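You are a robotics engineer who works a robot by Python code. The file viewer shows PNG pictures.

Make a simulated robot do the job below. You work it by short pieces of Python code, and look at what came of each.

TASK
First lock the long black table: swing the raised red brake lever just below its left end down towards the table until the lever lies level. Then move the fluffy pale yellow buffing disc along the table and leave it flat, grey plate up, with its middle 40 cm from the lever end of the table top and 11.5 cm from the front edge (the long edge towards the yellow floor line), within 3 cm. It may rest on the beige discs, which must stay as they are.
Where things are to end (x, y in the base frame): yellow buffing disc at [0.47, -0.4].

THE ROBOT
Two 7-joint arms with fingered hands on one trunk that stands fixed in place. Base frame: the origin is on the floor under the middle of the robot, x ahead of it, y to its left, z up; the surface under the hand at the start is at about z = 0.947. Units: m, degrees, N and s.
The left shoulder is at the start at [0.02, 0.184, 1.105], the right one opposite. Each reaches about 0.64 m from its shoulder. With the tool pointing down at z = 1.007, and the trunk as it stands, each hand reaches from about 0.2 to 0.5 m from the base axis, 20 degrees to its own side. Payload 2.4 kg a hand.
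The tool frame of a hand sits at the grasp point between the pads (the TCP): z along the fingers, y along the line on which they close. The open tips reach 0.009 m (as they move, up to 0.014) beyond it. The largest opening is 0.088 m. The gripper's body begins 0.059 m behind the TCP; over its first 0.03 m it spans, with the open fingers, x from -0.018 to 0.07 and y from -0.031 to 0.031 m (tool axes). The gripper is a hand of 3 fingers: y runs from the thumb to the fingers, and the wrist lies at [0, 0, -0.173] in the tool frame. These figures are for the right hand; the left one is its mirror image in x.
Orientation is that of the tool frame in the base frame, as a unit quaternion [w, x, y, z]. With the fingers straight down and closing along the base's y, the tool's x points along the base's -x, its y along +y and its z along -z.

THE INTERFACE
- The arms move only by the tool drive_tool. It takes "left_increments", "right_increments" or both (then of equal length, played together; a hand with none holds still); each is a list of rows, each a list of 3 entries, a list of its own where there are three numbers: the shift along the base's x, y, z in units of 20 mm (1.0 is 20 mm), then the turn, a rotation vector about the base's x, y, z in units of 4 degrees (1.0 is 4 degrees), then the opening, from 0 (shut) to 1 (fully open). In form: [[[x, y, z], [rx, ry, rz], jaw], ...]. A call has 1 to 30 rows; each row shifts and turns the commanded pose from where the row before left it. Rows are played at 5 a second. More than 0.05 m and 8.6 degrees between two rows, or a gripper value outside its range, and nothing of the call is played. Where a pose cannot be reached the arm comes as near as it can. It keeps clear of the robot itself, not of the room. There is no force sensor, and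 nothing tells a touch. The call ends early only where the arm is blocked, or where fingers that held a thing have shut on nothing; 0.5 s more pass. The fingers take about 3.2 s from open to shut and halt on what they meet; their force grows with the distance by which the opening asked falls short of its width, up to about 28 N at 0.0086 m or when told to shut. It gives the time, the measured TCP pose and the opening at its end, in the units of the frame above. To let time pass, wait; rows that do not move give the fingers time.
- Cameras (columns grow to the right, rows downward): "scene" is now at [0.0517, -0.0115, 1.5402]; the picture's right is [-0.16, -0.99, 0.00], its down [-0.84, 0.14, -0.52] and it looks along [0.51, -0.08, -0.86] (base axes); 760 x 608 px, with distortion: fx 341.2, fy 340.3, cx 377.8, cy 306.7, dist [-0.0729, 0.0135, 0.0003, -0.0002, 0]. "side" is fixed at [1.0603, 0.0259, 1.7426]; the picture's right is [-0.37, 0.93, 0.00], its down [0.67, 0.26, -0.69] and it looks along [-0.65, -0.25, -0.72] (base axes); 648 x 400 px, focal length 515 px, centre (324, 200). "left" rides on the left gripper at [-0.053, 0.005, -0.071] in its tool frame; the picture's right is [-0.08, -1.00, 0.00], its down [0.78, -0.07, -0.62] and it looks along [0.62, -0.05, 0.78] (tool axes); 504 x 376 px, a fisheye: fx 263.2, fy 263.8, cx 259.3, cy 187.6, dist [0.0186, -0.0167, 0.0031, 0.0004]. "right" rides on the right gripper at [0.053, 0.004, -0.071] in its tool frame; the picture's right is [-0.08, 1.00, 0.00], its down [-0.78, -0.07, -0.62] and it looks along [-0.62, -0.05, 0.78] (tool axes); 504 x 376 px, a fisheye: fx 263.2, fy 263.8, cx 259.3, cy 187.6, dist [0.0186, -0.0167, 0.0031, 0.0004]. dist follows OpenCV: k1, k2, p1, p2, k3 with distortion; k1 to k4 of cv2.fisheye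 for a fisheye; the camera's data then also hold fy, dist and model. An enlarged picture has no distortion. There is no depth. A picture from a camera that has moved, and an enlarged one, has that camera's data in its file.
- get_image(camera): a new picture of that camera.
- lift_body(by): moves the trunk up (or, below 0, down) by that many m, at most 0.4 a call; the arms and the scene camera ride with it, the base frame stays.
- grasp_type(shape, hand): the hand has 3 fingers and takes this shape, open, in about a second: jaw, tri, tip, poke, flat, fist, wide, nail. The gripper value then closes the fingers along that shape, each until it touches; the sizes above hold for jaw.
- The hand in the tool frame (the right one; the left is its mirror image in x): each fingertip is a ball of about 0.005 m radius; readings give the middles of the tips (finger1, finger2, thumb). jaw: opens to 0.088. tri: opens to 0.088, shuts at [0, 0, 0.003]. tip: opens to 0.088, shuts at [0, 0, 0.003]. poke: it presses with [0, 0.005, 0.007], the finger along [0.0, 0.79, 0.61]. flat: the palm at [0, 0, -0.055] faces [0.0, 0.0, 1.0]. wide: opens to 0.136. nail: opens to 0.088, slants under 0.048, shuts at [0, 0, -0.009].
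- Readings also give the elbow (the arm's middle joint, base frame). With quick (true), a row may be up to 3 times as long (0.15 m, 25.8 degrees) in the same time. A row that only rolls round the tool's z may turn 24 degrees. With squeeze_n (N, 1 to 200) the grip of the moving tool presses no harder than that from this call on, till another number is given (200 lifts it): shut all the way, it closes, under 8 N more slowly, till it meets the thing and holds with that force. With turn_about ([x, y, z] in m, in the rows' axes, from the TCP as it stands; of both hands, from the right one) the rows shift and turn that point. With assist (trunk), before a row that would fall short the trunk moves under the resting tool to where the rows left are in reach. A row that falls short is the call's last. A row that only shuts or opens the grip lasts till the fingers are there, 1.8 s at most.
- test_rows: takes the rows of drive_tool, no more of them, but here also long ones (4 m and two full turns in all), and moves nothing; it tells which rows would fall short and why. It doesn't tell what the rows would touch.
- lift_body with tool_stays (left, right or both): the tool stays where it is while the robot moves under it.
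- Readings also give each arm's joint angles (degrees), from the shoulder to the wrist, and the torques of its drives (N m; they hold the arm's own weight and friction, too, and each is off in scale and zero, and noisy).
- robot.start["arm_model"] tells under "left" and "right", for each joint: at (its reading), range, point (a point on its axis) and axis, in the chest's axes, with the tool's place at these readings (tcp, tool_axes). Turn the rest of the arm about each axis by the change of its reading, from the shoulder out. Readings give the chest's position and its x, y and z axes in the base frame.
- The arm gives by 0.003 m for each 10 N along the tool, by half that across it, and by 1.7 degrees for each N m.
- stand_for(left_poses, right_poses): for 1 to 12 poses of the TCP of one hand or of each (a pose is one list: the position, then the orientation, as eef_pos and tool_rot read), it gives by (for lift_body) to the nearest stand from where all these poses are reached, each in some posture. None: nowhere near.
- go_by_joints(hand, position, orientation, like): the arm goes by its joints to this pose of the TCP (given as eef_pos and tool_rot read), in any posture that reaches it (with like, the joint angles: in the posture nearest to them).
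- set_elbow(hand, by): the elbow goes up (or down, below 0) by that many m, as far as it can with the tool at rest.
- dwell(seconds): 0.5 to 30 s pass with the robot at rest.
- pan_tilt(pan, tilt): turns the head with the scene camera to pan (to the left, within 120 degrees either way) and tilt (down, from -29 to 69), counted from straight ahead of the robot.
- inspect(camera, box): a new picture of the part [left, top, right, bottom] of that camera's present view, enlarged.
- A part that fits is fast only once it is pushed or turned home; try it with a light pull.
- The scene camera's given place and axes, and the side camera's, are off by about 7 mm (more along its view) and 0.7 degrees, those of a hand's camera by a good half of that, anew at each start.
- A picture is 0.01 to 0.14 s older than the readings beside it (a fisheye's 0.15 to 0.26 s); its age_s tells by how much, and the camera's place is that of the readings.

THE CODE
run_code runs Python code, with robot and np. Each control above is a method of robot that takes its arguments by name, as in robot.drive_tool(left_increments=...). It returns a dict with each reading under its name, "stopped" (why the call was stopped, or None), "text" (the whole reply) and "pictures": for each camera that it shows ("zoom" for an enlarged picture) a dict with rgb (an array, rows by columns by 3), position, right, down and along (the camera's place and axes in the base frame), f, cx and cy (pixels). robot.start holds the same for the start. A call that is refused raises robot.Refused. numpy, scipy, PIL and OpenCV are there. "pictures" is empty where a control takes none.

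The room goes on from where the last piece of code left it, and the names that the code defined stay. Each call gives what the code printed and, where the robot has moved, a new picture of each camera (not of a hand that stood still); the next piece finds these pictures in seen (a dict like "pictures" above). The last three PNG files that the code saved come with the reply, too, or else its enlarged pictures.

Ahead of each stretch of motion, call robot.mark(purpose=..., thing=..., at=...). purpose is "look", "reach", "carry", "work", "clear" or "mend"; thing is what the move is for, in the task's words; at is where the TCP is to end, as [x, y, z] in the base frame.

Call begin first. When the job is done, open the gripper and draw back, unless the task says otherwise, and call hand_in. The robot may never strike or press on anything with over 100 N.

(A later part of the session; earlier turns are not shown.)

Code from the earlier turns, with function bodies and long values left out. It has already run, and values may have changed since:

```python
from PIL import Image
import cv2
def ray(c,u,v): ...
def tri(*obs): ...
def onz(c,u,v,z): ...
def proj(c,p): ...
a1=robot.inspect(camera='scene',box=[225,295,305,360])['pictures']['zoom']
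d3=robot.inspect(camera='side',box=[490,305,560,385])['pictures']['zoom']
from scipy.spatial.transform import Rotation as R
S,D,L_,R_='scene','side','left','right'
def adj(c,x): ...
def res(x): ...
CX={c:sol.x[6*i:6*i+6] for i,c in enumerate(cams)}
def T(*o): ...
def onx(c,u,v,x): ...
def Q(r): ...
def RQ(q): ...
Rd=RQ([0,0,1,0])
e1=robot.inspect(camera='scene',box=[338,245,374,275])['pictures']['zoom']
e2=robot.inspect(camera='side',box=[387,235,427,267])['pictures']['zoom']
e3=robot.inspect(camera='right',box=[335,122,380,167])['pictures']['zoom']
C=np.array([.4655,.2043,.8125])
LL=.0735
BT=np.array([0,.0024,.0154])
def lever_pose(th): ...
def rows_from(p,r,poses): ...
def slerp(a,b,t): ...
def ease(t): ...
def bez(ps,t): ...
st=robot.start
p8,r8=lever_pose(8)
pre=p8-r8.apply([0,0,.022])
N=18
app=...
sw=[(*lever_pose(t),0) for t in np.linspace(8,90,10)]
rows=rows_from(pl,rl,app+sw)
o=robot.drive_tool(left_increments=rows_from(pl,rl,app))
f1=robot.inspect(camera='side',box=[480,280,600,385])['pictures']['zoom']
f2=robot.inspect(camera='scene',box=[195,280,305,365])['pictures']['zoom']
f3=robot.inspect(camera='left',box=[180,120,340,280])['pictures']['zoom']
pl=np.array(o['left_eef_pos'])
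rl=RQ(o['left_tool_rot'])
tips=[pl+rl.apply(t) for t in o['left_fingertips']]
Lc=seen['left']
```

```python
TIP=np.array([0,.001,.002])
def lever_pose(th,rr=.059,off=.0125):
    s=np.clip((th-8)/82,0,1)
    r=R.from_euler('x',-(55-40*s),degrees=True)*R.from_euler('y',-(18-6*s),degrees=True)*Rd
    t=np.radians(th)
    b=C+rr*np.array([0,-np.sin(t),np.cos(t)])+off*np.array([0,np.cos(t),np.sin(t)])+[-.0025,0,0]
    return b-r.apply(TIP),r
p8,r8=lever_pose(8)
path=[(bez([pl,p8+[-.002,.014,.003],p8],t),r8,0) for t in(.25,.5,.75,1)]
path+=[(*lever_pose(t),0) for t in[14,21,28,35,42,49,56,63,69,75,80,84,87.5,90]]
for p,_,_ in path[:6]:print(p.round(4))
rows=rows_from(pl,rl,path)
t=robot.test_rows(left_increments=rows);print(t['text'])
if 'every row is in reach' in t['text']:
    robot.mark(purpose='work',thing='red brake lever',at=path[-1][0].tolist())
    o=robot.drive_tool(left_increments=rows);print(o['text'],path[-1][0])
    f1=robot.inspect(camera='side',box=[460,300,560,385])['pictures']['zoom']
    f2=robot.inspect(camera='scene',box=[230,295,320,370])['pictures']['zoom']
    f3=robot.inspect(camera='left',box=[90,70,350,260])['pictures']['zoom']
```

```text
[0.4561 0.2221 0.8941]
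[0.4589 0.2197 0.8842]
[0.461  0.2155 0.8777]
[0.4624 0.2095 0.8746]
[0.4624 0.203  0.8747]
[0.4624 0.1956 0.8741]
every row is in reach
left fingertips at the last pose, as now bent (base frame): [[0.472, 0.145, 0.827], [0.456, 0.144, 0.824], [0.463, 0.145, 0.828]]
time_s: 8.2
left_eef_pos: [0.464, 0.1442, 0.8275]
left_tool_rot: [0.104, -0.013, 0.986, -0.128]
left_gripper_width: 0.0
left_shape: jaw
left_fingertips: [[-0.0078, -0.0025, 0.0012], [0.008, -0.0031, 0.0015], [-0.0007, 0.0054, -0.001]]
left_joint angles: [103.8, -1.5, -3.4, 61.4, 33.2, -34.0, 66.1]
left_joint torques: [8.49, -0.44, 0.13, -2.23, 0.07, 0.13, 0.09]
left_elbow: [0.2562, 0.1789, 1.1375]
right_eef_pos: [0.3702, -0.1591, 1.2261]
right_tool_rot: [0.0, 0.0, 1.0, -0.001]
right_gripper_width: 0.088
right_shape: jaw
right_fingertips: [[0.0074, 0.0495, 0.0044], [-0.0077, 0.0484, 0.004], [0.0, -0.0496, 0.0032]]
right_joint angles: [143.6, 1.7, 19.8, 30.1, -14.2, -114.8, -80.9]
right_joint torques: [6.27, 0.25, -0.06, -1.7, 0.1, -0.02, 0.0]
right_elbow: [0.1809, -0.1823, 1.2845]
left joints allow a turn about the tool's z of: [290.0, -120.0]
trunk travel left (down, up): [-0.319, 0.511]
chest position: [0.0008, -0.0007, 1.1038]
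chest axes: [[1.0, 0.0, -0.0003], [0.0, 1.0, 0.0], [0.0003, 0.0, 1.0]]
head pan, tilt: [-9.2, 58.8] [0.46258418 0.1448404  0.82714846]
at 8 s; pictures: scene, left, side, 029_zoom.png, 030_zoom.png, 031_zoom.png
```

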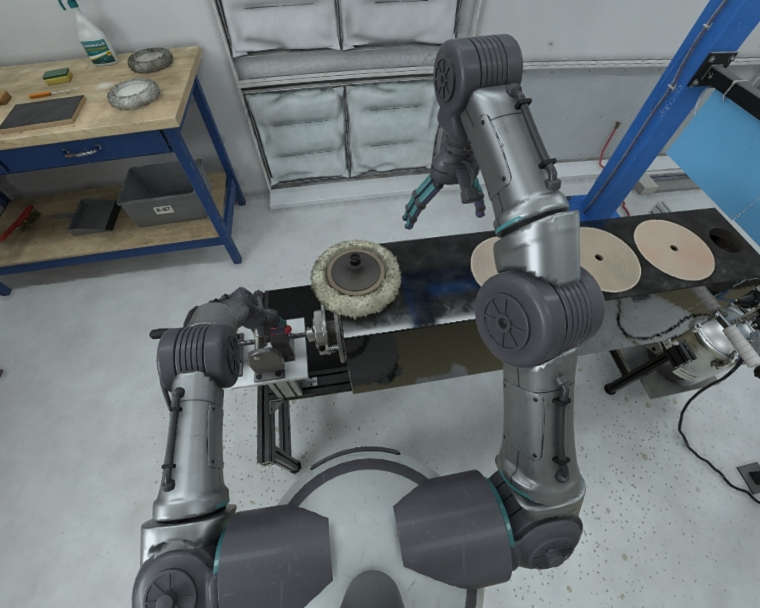

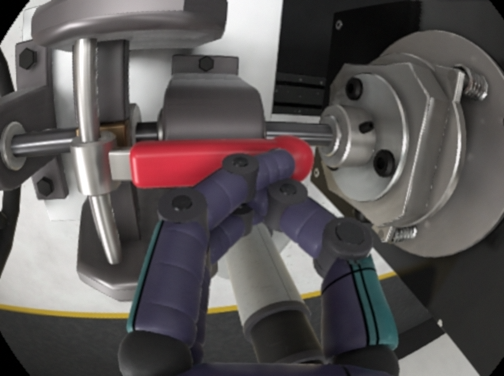

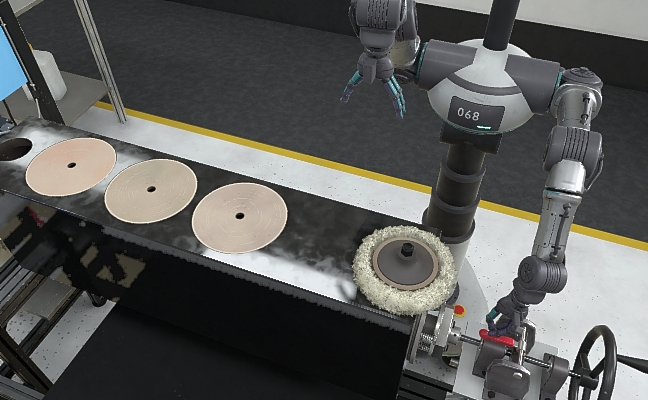

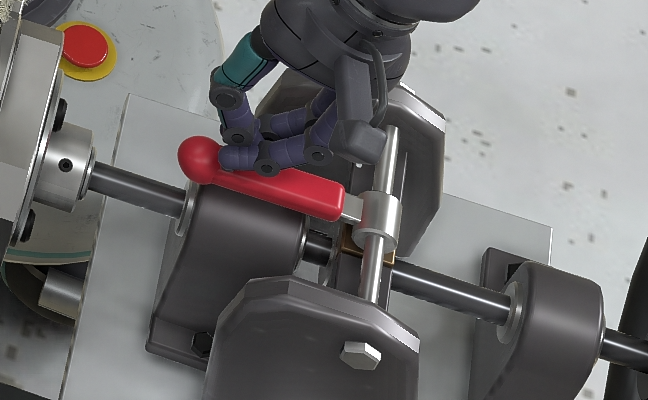

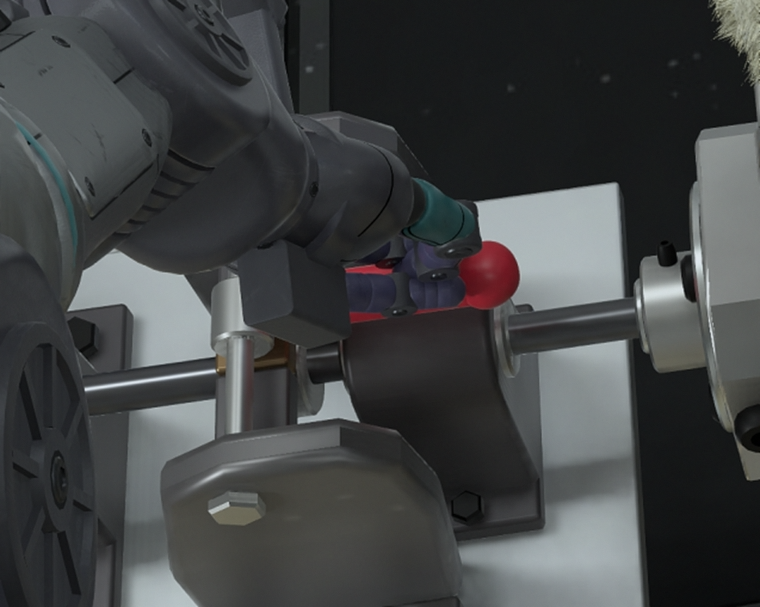

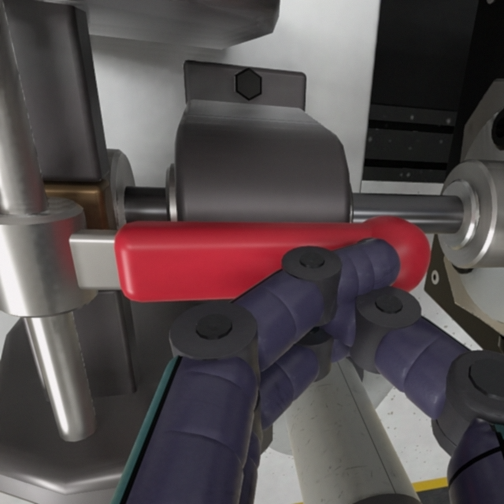

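```python
b=T((D,f1,200,159),(S,f2,487,274));print(b)
v=b[0]-C;print(np.degrees(np.arctan2(v[2],-v[1])),np.linalg.norm(v))
print(onx(adj(f1,CX[D]),200,159,.4655),onx(adj(f2,CX[S]),487,274,.4655))
print('pin',onx(adj(f1,CX[D]),361,356,.529),onx(adj(f2,CX[S]),236,509,.402))
g=robot.inspect(camera='side',box=[472,318,532,358])['pictures']['zoom']
```

```text
(array([0.4662, 0.1306, 0.8139]), [0.0002, 0.0002])
1.0882557003139335 0.07371661956438319
[0.4655 0.1308 0.8129] [0.4655 0.1302 0.815 ]
pin [0.529  0.2055 0.8121] [0.402  0.2043 0.8121]
at 10 s; pictures: 033_zoom.png
```

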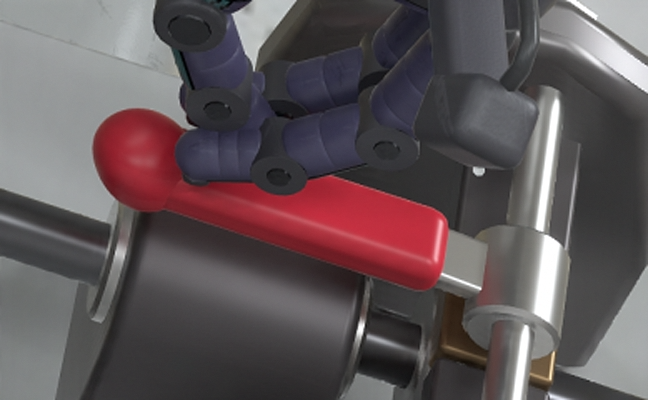

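```python
im=g['rgb'].astype(int);m=(im[...,0]>70)&(im[...,0]>im[...,1]*1.8)&(im[...,0]>im[...,2]*1.5)
ga=adj(g,CX[D])
pts=np.array([onx(ga,u,np.where(m[:,u])[0].max(),.4715) for u in range(190,400,5)])
print('lower edge slope deg',np.degrees(np.polyfit(-pts[:,1],pts[:,2],1)[0]),pts[0],pts[-1])
print('plate edge',onx(adj(f1,CX[D]),129,94,.378),onx(adj(f1,CX[D]),551,228,.378))
```

```text
lower edge slope deg -1.119110274468225 [0.4715 0.1427 0.8078] [0.4715 0.1824 0.8085]
plate edge [0.378  0.1049 0.7109] [0.378  0.2977 0.7138]
at 10 s; pictures: none, as the robot has not moved
```

```python
pl,rl=path[-1][0],path[-1][1]
end=np.array([.41,.225,.99]);N=12
back=[(bez([pl,pl-rl.apply([0,0,.08]),end],ease(i/N)),rl,float(np.clip((i-3)/9,0,1))) for i in range(1,N+1)]
robot.mark(purpose='clear',thing='red brake lever',at=end.tolist())
o=robot.drive_tool(left_increments=rows_from(pl,rl,back));print(o['text'])
f1=robot.inspect(camera='side',box=[460,300,560,385])['pictures']['zoom']
e1=robot.inspect(camera='scene',box=[338,245,374,275])['pictures']['zoom']
pr=np.array(o['right_eef_pos']);rr=RQ(o['right_tool_rot'])
NUT=np.array([.4823,-.0465,1.022])
rg=R.from_euler('y',-20,degrees=True)*Rd
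pg=NUT-rg.apply([0,0,.004]);ppre=pg-rg.apply([0,0,.04])
N=14
app=[(bez([pr,ppre-rg.apply([0,0,.07]),ppre],ease(i/N)),slerp(rr,rg,ease(i/N)),1-.5*i/N) for i in range(1,N+1)]
rp=R.from_euler('z',-25,degrees=True)*rg
GOAL=np.array([.467,-.402,1.022]);pp=GOAL-rp.apply([0,0,.004])
print(robot.test_rows(right_increments=rows_from(pr,rr,app+[(pg,rg,.5),(pg+[0,0,.03],rg,0),((pg+pp)/2+[0,0,.035],slerp(rg,rp,.5),0),(pp+[0,0,.03],rp,0),(pp,rp,0),(pp-rp.apply([0,0,.06]),rp,1)]))['text'])
```

```text
time_s: 13.2
left_eef_pos: [0.4105, 0.2245, 0.9908]
left_tool_rot: [0.105, -0.013, 0.986, -0.128]
left_gripper_width: 0.0296
left_shape: jaw
left_fingertips: [[-0.0085, 0.02, 0.004], [0.0084, 0.02, 0.0042], [0.0001, -0.0207, 0.0012]]
left_joint angles: [140.4, 7.0, -11.7, 88.2, 26.9, -45.9, 60.4]
left_joint torques: [5.75, -1.51, 0.55, -2.6, 0.2, 0.07, 0.08]
left_elbow: [0.1893, 0.2164, 1.2715]
right_eef_pos: [0.3702, -0.1591, 1.2262]
right_tool_rot: [0.0, 0.0, 1.0, -0.001]
right_gripper_width: 0.088
right_shape: jaw
right_fingertips: [[0.0074, 0.0495, 0.0044], [-0.0077, 0.0484, 0.004], [0.0, -0.0496, 0.0032]]
right_joint angles: [143.6, 1.7, 19.8, 30.1, -14.2, -114.8, -80.9]
right_joint torques: [6.32, 0.28, -0.08, -1.69, 0.1, -0.01, 0.01]
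right_elbow: [0.1809, -0.1823, 1.2845]
left joints allow a turn about the tool's z of: [290.0, -130.0]
trunk travel left (down, up): [-0.319, 0.511]
chest position: [0.0008, -0.0007, 1.1038]
chest axes: [[1.0, 0.0, -0.0003], [0.0, 1.0, 0.0], [0.0003, 0.0, 1.0]]
head pan, tilt: [-9.2, 58.8]
every row is in reach
right fingertips at the last pose, as now bent (base frame): [[0.462, -0.345, 1.076], [0.475, -0.352, 1.082], [0.426, -0.438, 1.08]]
at 13 s; pictures: scene, left, side, 035_zoom.png, 036_zoom.png
```

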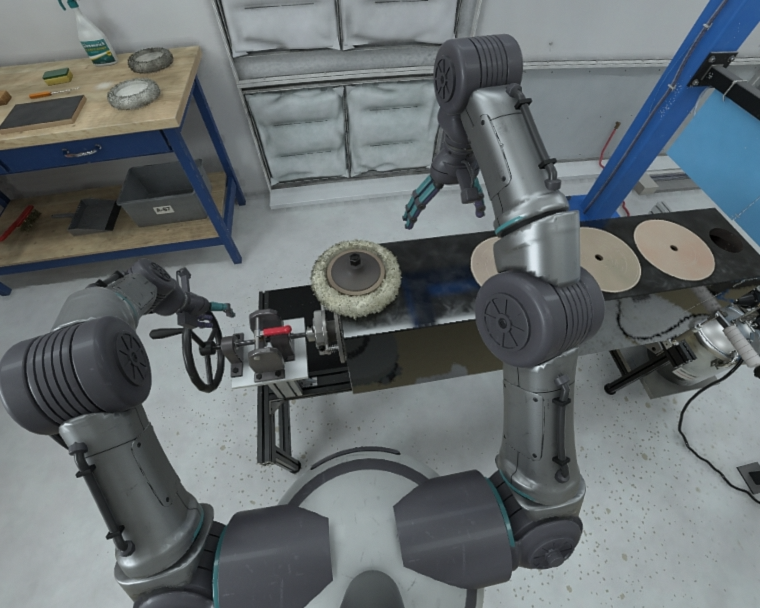

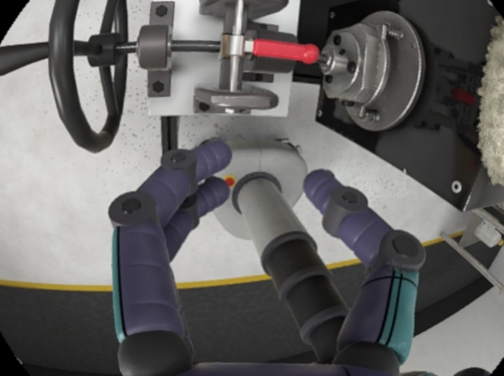

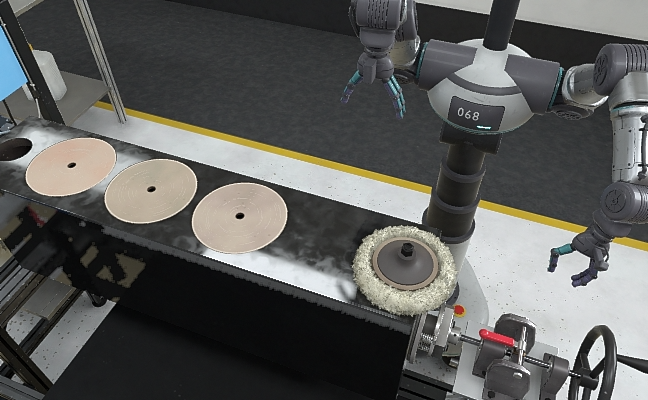

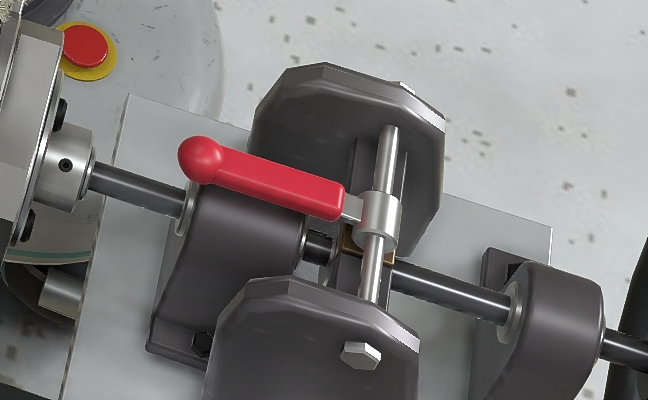

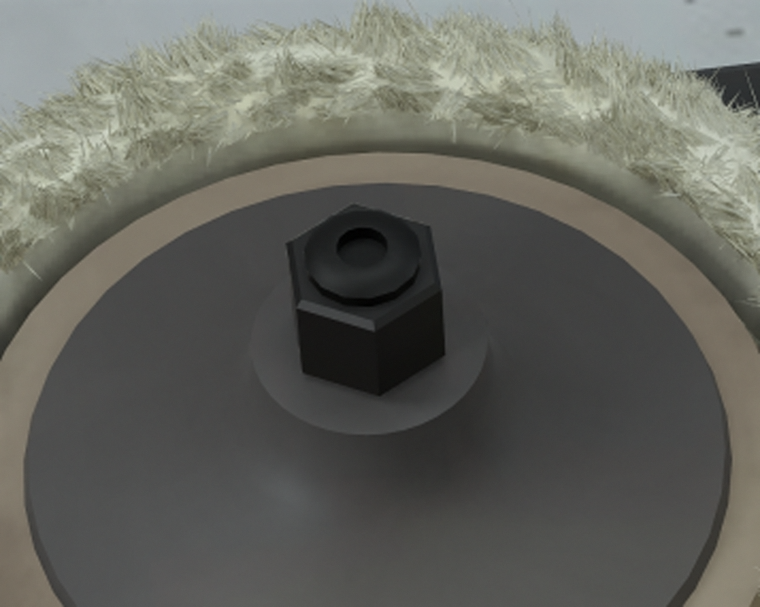

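```python
robot.mark(purpose='reach',thing='yellow buffing disc',at=pg.tolist())
o=robot.drive_tool(right_increments=rows_from(pr,rr,app));print(o['text'],ppre)
h1=robot.inspect(camera='right',box=[170,50,340,220])['pictures']['zoom']
h2=robot.inspect(camera='side',box=[365,200,445,270])['pictures']['zoom']
pr=np.array(o['right_eef_pos']);rr=RQ(o['right_tool_rot'])
tips=[pr+rr.apply(t) for t in o['right_fingertips']]
print([proj(h1,t).round(0) for t in tips],proj(h1,[.4819,-.0467,1.0317]))
print([proj(adj(h2,CX[D]),t).round(0) for t in tips],proj(adj(h2,CX[D]),[.4819,-.0467,1.0317]))
```

```text
time_s: 16.7
left_eef_pos: [0.4106, 0.2244, 0.9905]
left_tool_rot: [0.106, -0.013, 0.986, -0.128]
left_gripper_width: 0.0871
left_shape: jaw
left_fingertips: [[-0.0076, 0.0494, 0.0026], [0.0074, 0.0491, 0.0026], [-0.0006, -0.0496, 0.0025]]
left_joint angles: [140.3, 7.0, -11.7, 88.2, 27.0, -45.9, 60.4]
left_joint torques: [6.32, -1.22, 0.63, -2.39, 0.15, 0.05, 0.07]
left_elbow: [0.1893, 0.2164, 1.2715]
right_eef_pos: [0.4661, -0.0464, 1.0636]
right_tool_rot: [0.172, 0.001, 0.985, 0.0]
right_gripper_width: 0.0441
right_shape: jaw
right_fingertips: [[0.0073, 0.0274, 0.0027], [-0.008, 0.0271, 0.0027], [0.0002, -0.028, 0.0025]]
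right_joint angles: [134.6, -11.2, 19.3, 57.0, -15.2, -58.8, -63.7]
right_joint torques: [7.69, 1.72, -0.12, -2.24, 0.06, -0.02, 0.0]
right_elbow: [0.204, -0.1285, 1.2523]
right joints allow a turn about the tool's z of: [250.0, -120.0]
trunk travel left (down, up): [-0.319, 0.511]
chest position: [0.0008, -0.0006, 1.1038]
chest axes: [[1.0, 0.0, -0.0003], [0.0, 1.0, -0.0001], [0.0003, 0.0001, 1.0]]
head pan, tilt: [-9.2, 58.8] [ 0.46725111 -0.0465      1.06334648]
[array([491., 324.]), array([476., 419.]), array([ 69., 400.])] [274.2698351  294.21648343]
[array([459., 178.]), array([449., 201.]), array([277., 136.])] [340.5760718 259.4243032]
at 17 s; pictures: scene, right, left, side, 040_zoom.png, 041_zoom.png
```

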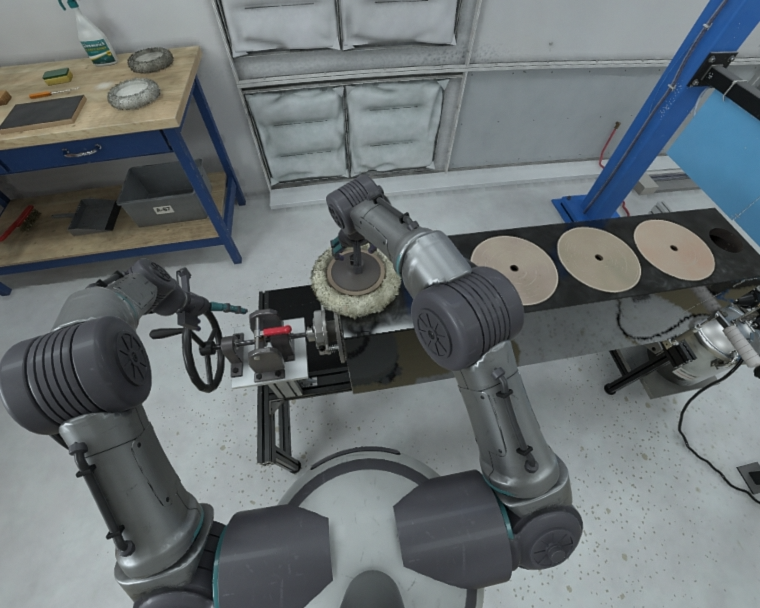

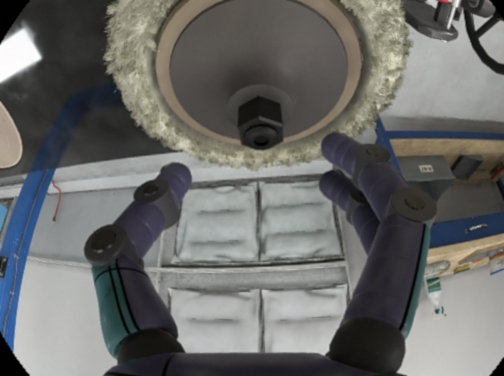

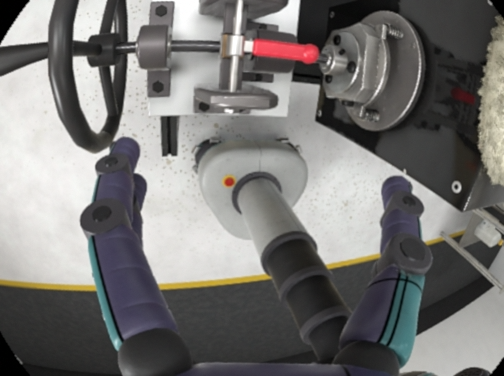

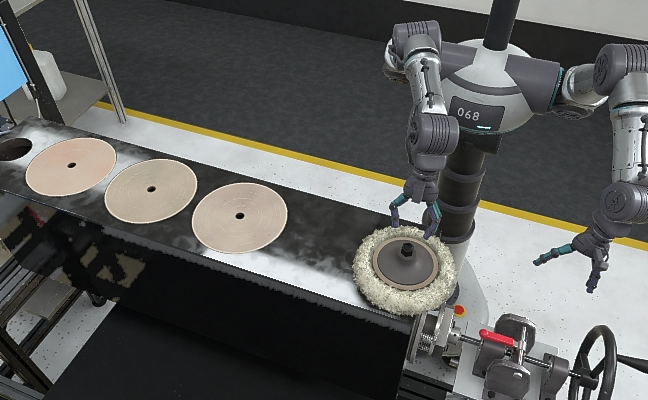

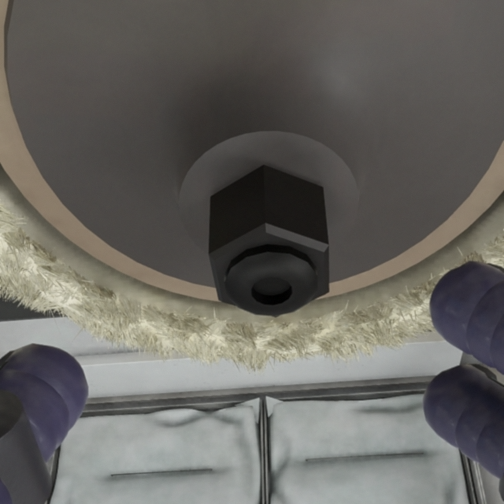

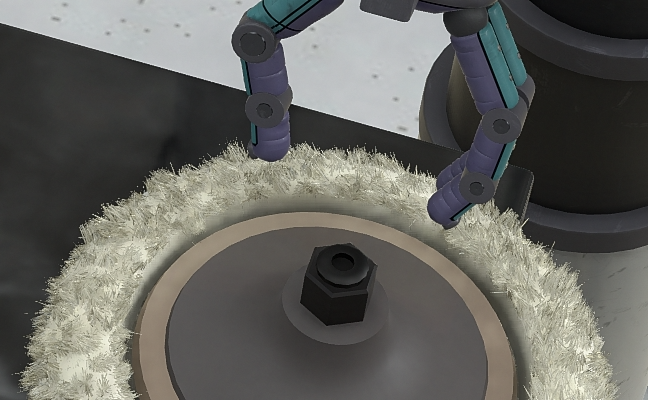

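```python
pg2=pg+[0,.001,-.0005]
dn=[(ppre+(pg2-ppre)*t,rg,j) for t,j in[(.2,.46),(.5,.42),(.8,.39),(.95,.36),(1,.36)]]+[(pg2,rg,0)]
o=robot.drive_tool(right_increments=rows_from(ppre,rg,dn));print(o['text'],pg2)
h1=robot.inspect(camera='right',box=[170,90,340,260])['pictures']['zoom']
h2=robot.inspect(camera='side',box=[380,225,435,270])['pictures']['zoom']
```

```text
time_s: 20.5
left_eef_pos: [0.4104, 0.2243, 0.9906]
left_tool_rot: [0.106, -0.013, 0.986, -0.128]
left_gripper_width: 0.0871
left_shape: jaw
left_fingertips: [[-0.0076, 0.0494, 0.0026], [0.0074, 0.0491, 0.0026], [-0.0006, -0.0496, 0.0025]]
left_joint angles: [140.3, 7.0, -11.7, 88.2, 27.0, -45.9, 60.4]
left_joint torques: [6.18, -1.09, 0.53, -2.2, 0.15, 0.03, 0.07]
left_elbow: [0.1893, 0.2164, 1.2715]
right_eef_pos: [0.4802, -0.0444, 1.0266]
right_tool_rot: [0.172, 0.002, 0.985, 0.001]
right_gripper_width: 0.0146
right_shape: jaw
right_fingertips: [[0.0084, 0.007, 0.0038], [-0.0081, 0.0089, 0.0027], [-0.0002, -0.0148, 0.003]]
right_joint angles: [128.2, -12.1, 17.9, 54.7, -16.1, -54.9, -63.2]
right_joint torques: [6.55, 1.59, -0.48, -1.63, -0.13, 0.04, -0.13]
right_elbow: [0.2149, -0.1259, 1.2289]
right joints allow a turn about the tool's z of: [250.0, -120.0]
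trunk travel left (down, up): [-0.319, 0.511]
chest position: [0.0006, -0.0006, 1.1038]
chest axes: [[1.0, -0.0001, 0.0], [0.0001, 1.0, -0.0001], [0.0, 0.0001, 1.0]]
head pan, tilt: [-9.2, 58.8] [ 0.48093192 -0.0455      1.02525877]
at 20 s; pictures: scene, right, side, 044_zoom.png, 045_zoom.png
```

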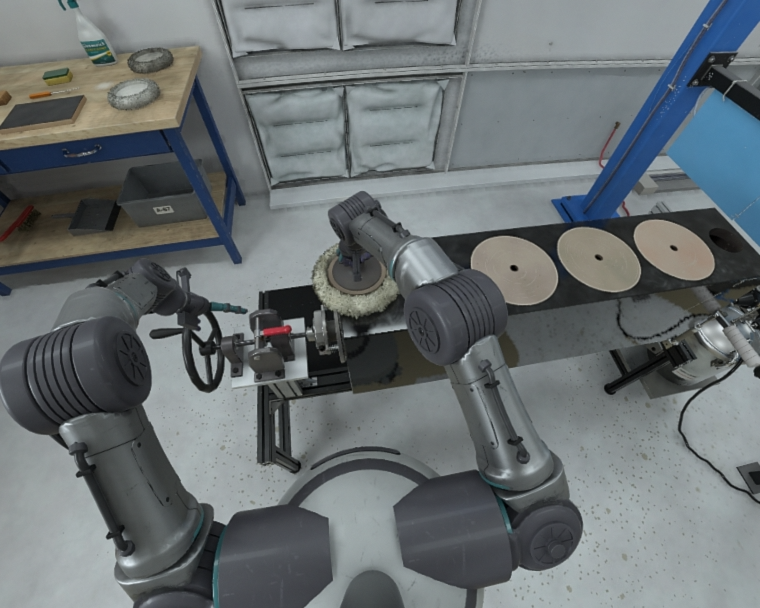

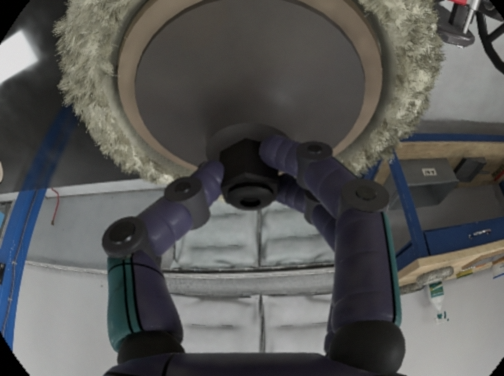

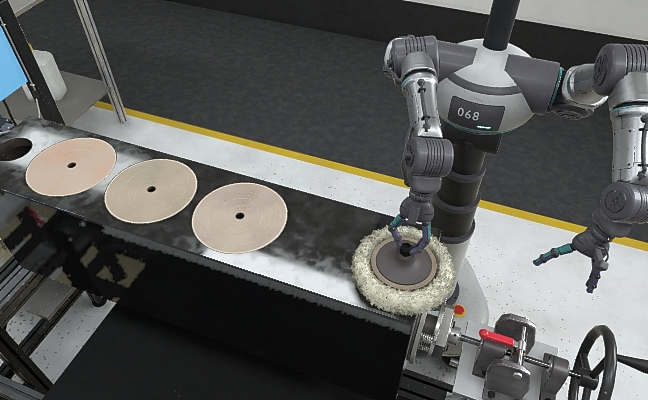

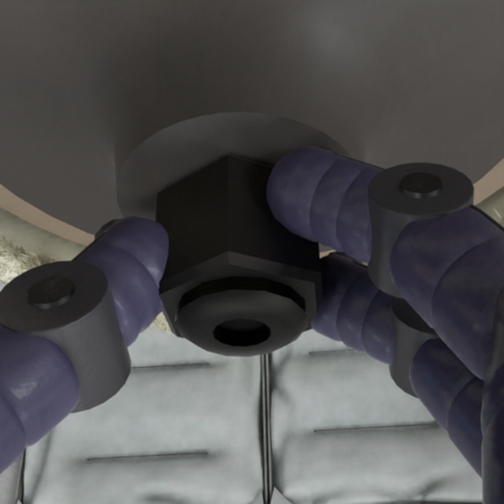

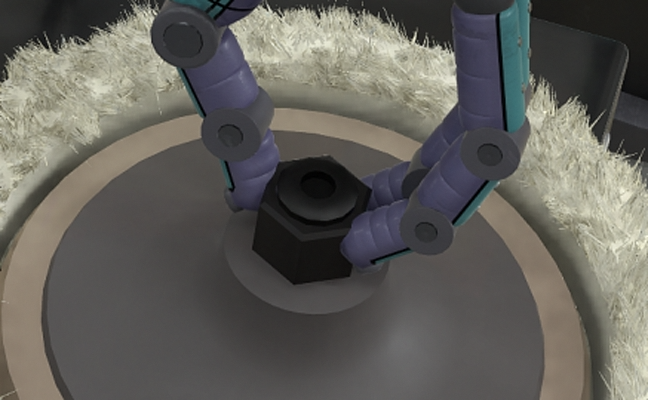

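```python
NT=np.array([0,-.005,.004])
pp=GOAL-rp.apply(NT)
robot.mark(purpose='carry',thing='yellow buffing disc',at=pp.tolist())
up=pg2+[-.002,-.015,.03]
lift=[(bez([pg2,pg2+[0,0,.025],up],t),rg,0) for t in(.1,.28,.52,.78,1)]
o=robot.drive_tool(right_increments=rows_from(pg2,rg,lift));print(o['text'])
h1=robot.inspect(camera='right',box=[170,90,340,260])['pictures']['zoom']
h2=robot.inspect(camera='side',box=[330,195,470,315])['pictures']['zoom']
```

```text
time_s: 21.9
left_eef_pos: [0.4107, 0.2242, 0.9905]
left_tool_rot: [0.106, -0.013, 0.986, -0.127]
left_gripper_width: 0.0871
left_shape: jaw
left_fingertips: [[-0.0076, 0.0494, 0.0026], [0.0074, 0.0491, 0.0026], [-0.0006, -0.0496, 0.0025]]
left_joint angles: [140.3, 7.0, -11.7, 88.2, 27.0, -45.9, 60.4]
left_joint torques: [6.23, -1.11, 0.55, -2.41, 0.15, 0.05, 0.06]
left_elbow: [0.1893, 0.2164, 1.2715]
right_eef_pos: [0.4791, -0.0601, 1.0552]
right_tool_rot: [0.172, 0.0, 0.985, 0.0]
right_gripper_width: 0.0142
right_shape: jaw
right_fingertips: [[0.0086, 0.0052, 0.0037], [-0.0078, 0.0097, 0.0033], [-0.0005, -0.0133, 0.0009]]
right_joint angles: [131.5, -9.6, 18.4, 54.1, -15.9, -58.9, -65.8]
right_joint torques: [9.01, 1.87, -0.23, -3.05, -0.04, 0.15, -0.05]
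right_elbow: [0.2115, -0.137, 1.2422]
right joints allow a turn about the tool's z of: [250.0, -120.0]
trunk travel left (down, up): [-0.319, 0.511]
chest position: [0.0009, -0.0007, 1.1038]
chest axes: [[1.0, 0.0, -0.0004], [0.0, 1.0, 0.0], [0.0004, 0.0, 1.0]]
head pan, tilt: [-9.2, 58.8]
at 22 s; pictures: scene, right, side, 048_zoom.png, 049_zoom.png
```

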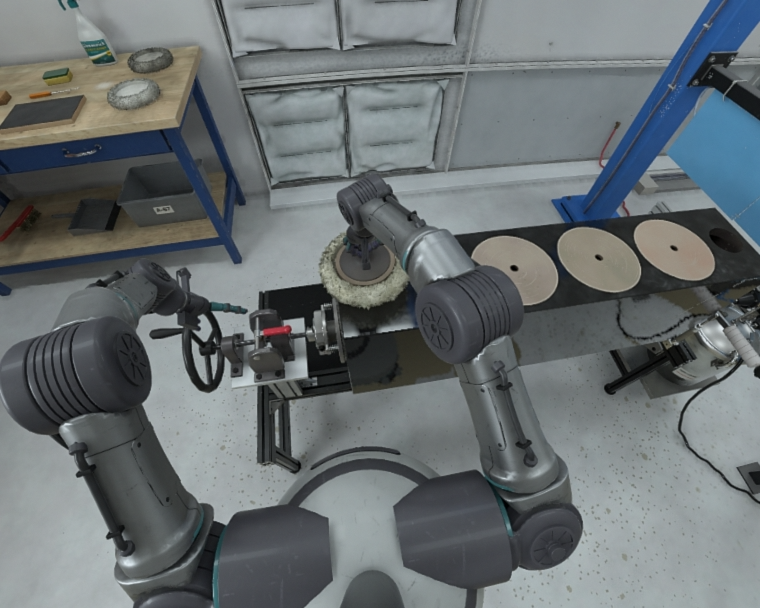

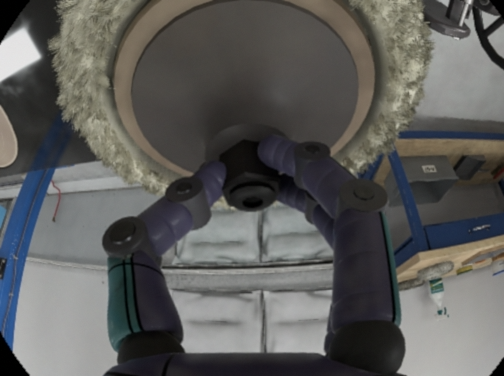

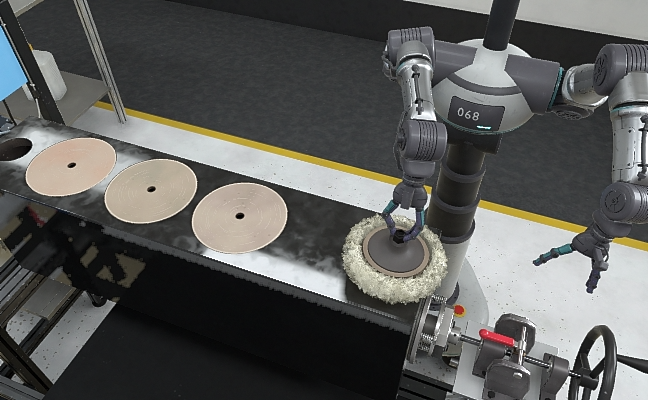

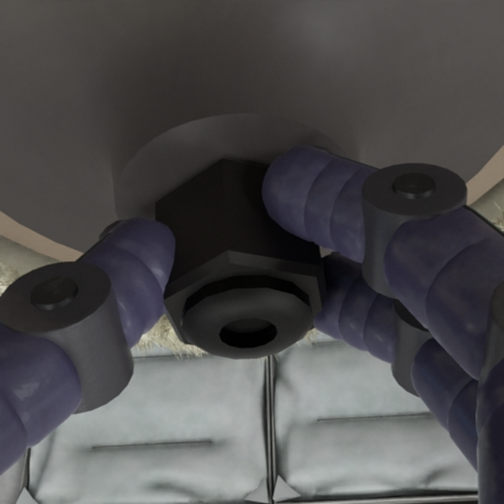

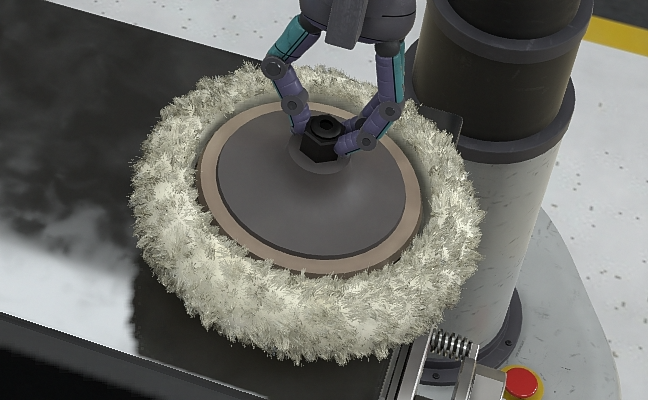

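```python
pp[2]=1.0255
above=pp+[0,0,.03]
N=18
car=[]
for i in range(1,N+1):
    s=ease(i/N);p=up+(above-up)*s
    p[2]-=.012*ease(np.clip((i-14)/6,0,1))
    car.append((p,slerp(rg,rp,s),0))
car+=[(pp+[0,0,h],rp,0) for h in(.015,.009,.005,.002,0)]
rows=rows_from(up,rg,car)
t=robot.test_rows(right_increments=rows);print(t['text'])
if 'every row is in reach' in t['text']:
    o=robot.drive_tool(right_increments=rows);print(o['text'],pp)
    h1=robot.inspect(camera='right',box=[170,90,340,260])['pictures']['zoom']
    h2=robot.inspect(camera='side',box=[160,135,320,275])['pictures']['zoom']
```

```text
every row is in reach
right fingertips at the last pose, as now bent (base frame): [[0.464, -0.388, 1.019], [0.479, -0.391, 1.026], [0.462, -0.409, 1.025]]
time_s: 26.7
left_eef_pos: [0.4105, 0.2241, 0.9906]
left_tool_rot: [0.106, -0.013, 0.986, -0.127]
left_gripper_width: 0.0871
left_shape: jaw
left_fingertips: [[-0.0076, 0.0494, 0.0026], [0.0074, 0.0491, 0.0026], [-0.0006, -0.0496, 0.0025]]
left_joint angles: [140.3, 7.0, -11.7, 88.2, 27.0, -45.9, 60.4]
left_joint torques: [6.35, -1.26, 0.52, -2.25, 0.15, 0.07, 0.05]
left_elbow: [0.1893, 0.2164, 1.2715]
right_eef_pos: [0.4676, -0.3969, 1.0267]
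right_tool_rot: [0.169, 0.213, 0.962, -0.035]
right_gripper_width: 0.0142
right_shape: jaw
right_fingertips: [[0.0086, 0.0052, 0.0037], [-0.0081, 0.0091, 0.0031], [-0.0005, -0.0133, 0.0009]]
right_joint angles: [126.4, 28.0, 2.1, 45.8, -20.8, -58.4, -82.1]
right_joint torques: [6.46, -2.1, 0.58, -1.97, 0.1, 0.14, -0.13]
right_elbow: [0.2072, -0.2969, 1.2085]
right joints allow a turn about the tool's z of: [280.0, -100.0]
trunk travel left (down, up): [-0.319, 0.511]
chest position: [0.0008, -0.0009, 1.1039]
chest axes: [[1.0, -0.0001, -0.0002], [0.0001, 1.0, 0.0002], [0.0002, -0.0002, 1.0]]
head pan, tilt: [-9.2, 58.8] [ 0.46787319 -0.39689029  1.0255    ]
at 27 s; pictures: scene, right, side, 053_zoom.png, 054_zoom.png
```

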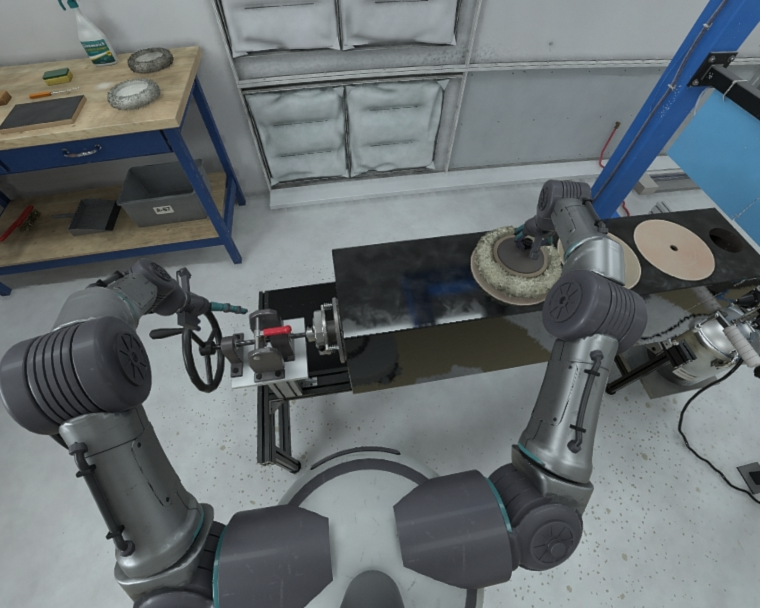

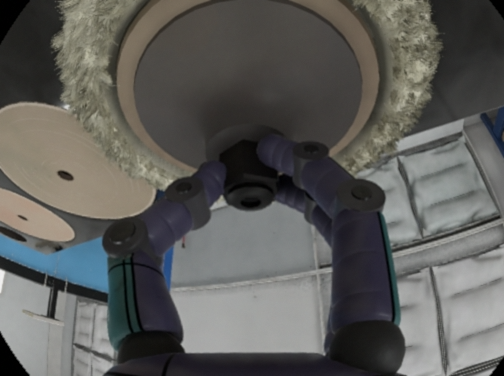

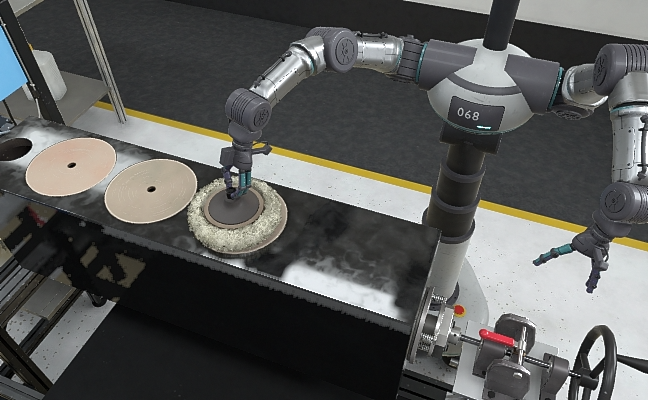

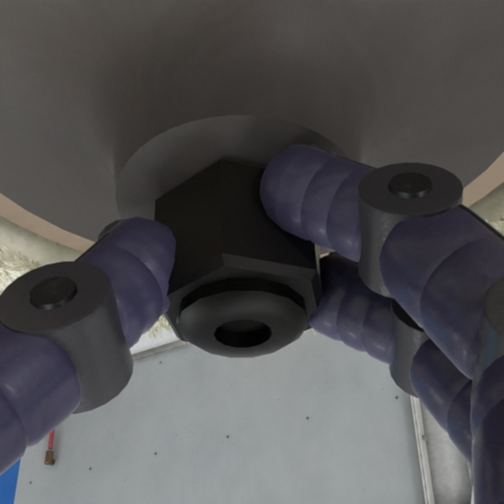

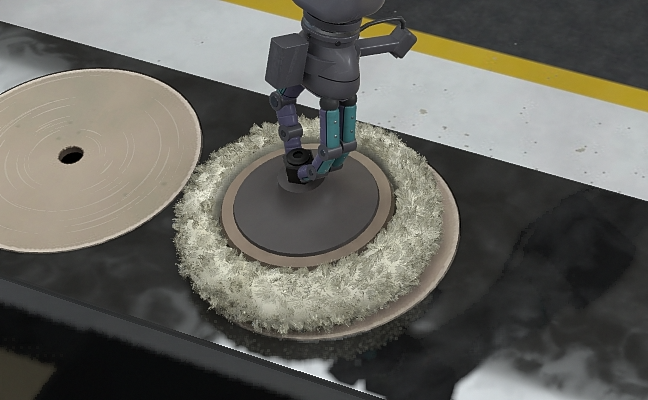

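```python
n=T((D,h2,298,155),(R_,h1,242,333));print(n)
if np.linalg.norm(n[0][:2]-[.467,-.402])<.012:
    end=pp+[-.075,.03,.11]
    robot.mark(purpose='clear',thing='yellow buffing disc',at=end.tolist())
    N=10
    out=[(pp,rp,.45)]+[(bez([pp,pp-rp.apply([0,0,.07]),end],ease(i/N)),rp,min(1,.45+.07*i)) for i in range(1,N+1)]
    o=robot.drive_tool(right_increments=rows_from(pp,rp,out));print(o['text'])
    k1=robot.inspect(camera='side',box=[160,150,320,275])['pictures']['zoom']
    k2=robot.inspect(camera='scene',box=[455,210,585,315])['pictures']['zoom']
    k3=robot.inspect(camera='side',box=[460,300,560,385])['pictures']['zoom']
```

```text
(array([ 0.473 , -0.4033,  1.0313]), [0.0008, 0.0008])
time_s: 30.4
left_eef_pos: [0.4105, 0.2243, 0.9906]
left_tool_rot: [0.106, -0.013, 0.986, -0.127]
left_gripper_width: 0.0871
left_shape: jaw
left_fingertips: [[-0.0076, 0.0494, 0.0026], [0.0074, 0.0491, 0.0026], [-0.0006, -0.0496, 0.0025]]
left_joint angles: [140.3, 7.0, -11.7, 88.2, 27.0, -45.9, 60.4]
left_joint torques: [6.49, -1.1, 0.53, -2.48, 0.17, 0.05, 0.06]
left_elbow: [0.1893, 0.2164, 1.2715]
right_eef_pos: [0.3917, -0.3655, 1.1373]
right_tool_rot: [0.17, 0.213, 0.961, -0.036]
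right_gripper_width: 0.0881
right_shape: jaw
right_fingertips: [[0.0087, 0.0491, 0.0042], [-0.0069, 0.0479, 0.0035], [-0.0002, -0.0497, 0.0028]]
right_joint angles: [158.8, 23.9, -6.0, 71.6, -24.4, -64.1, -76.4]
right_joint torques: [4.64, -2.27, 0.42, -2.3, 0.03, -0.01, -0.06]
right_elbow: [0.1238, -0.2825, 1.2988]
right joints allow a turn about the tool's z of: [290.0, -110.0]
trunk travel left (down, up): [-0.319, 0.511]
chest position: [0.0007, -0.0007, 1.1038]
chest axes: [[1.0, 0.0, -0.0002], [0.0, 1.0, 0.0], [0.0002, 0.0, 1.0]]
head pan, tilt: [-9.2, 58.8]
at 30 s; pictures: scene, right, side, 057_zoom.png, 058_zoom.png, 059_zoom.png
```

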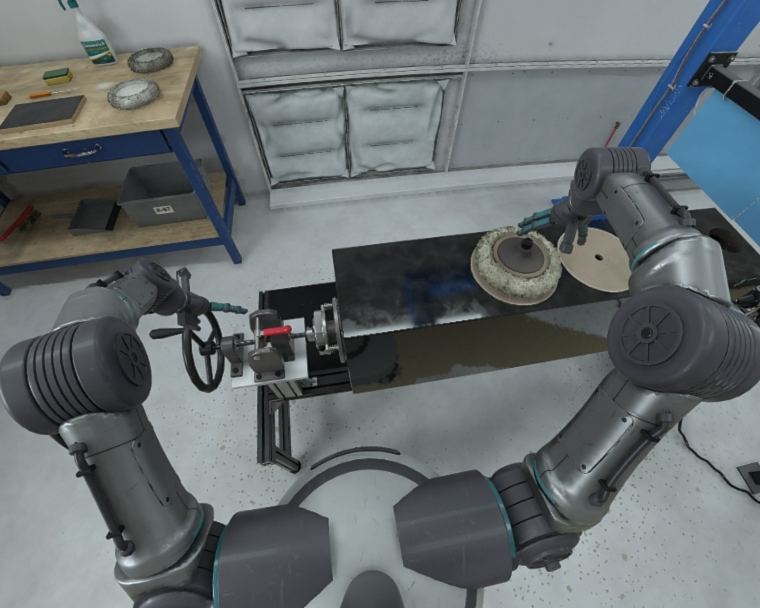

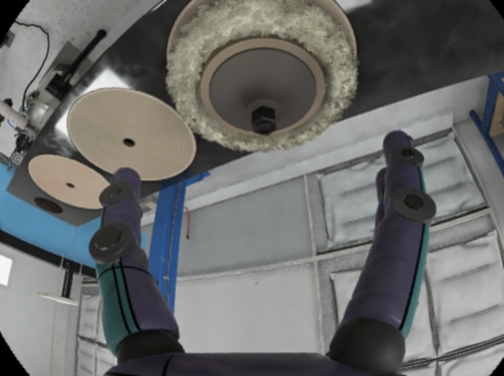

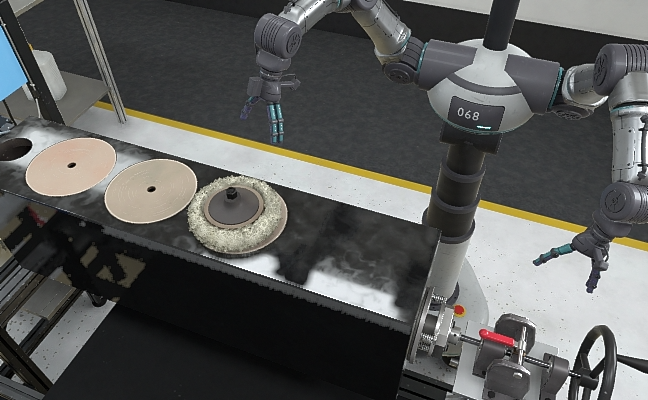

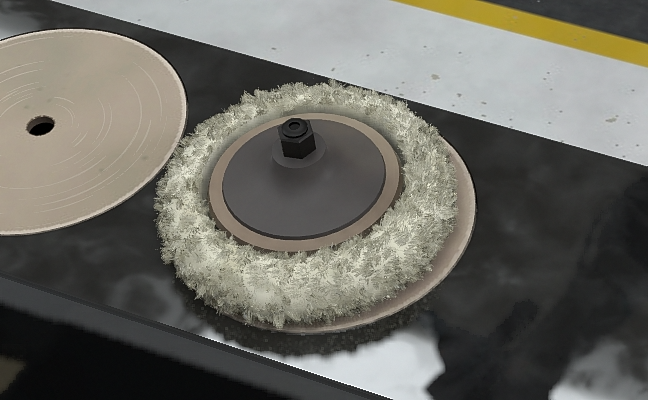

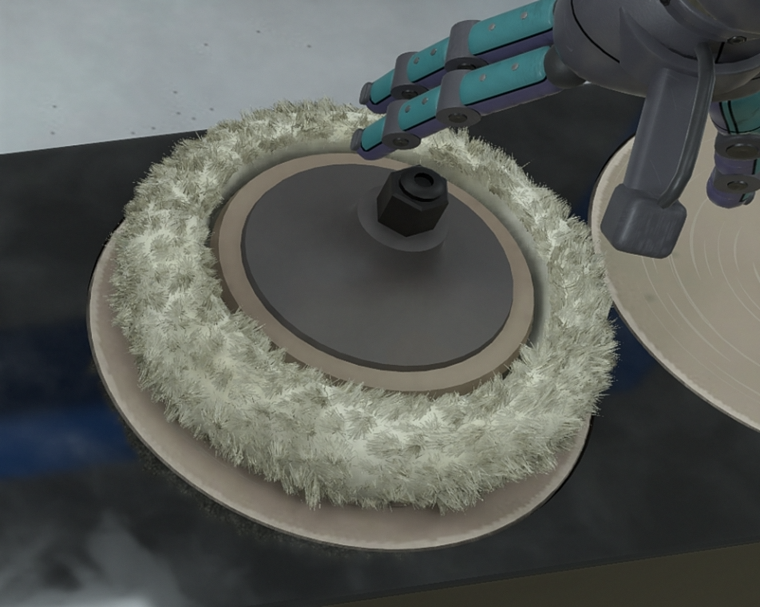

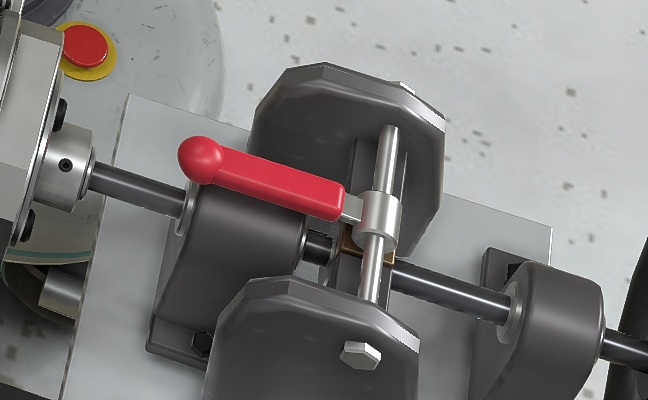

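```python
n=T((D,k1,294,126),(S,k2,424,180));print(n)
fe=onz(adj(k2,CX[S]),600,570,.946);print('front edge',fe)
print('from end',-0.0037-n[0][1],'from front',n[0][0]-fe[0])
```

```text
(array([ 0.4711, -0.405 ,  1.028 ]), [0.0002, 0.0002])
front edge [ 0.3455 -0.4543  0.946 ]
from end 0.40130000000000005 from front 0.12560000000000004
at 30 s; pictures: none, as the robot has not moved
```

Request:
hand_in()

```text
Handed in.
```

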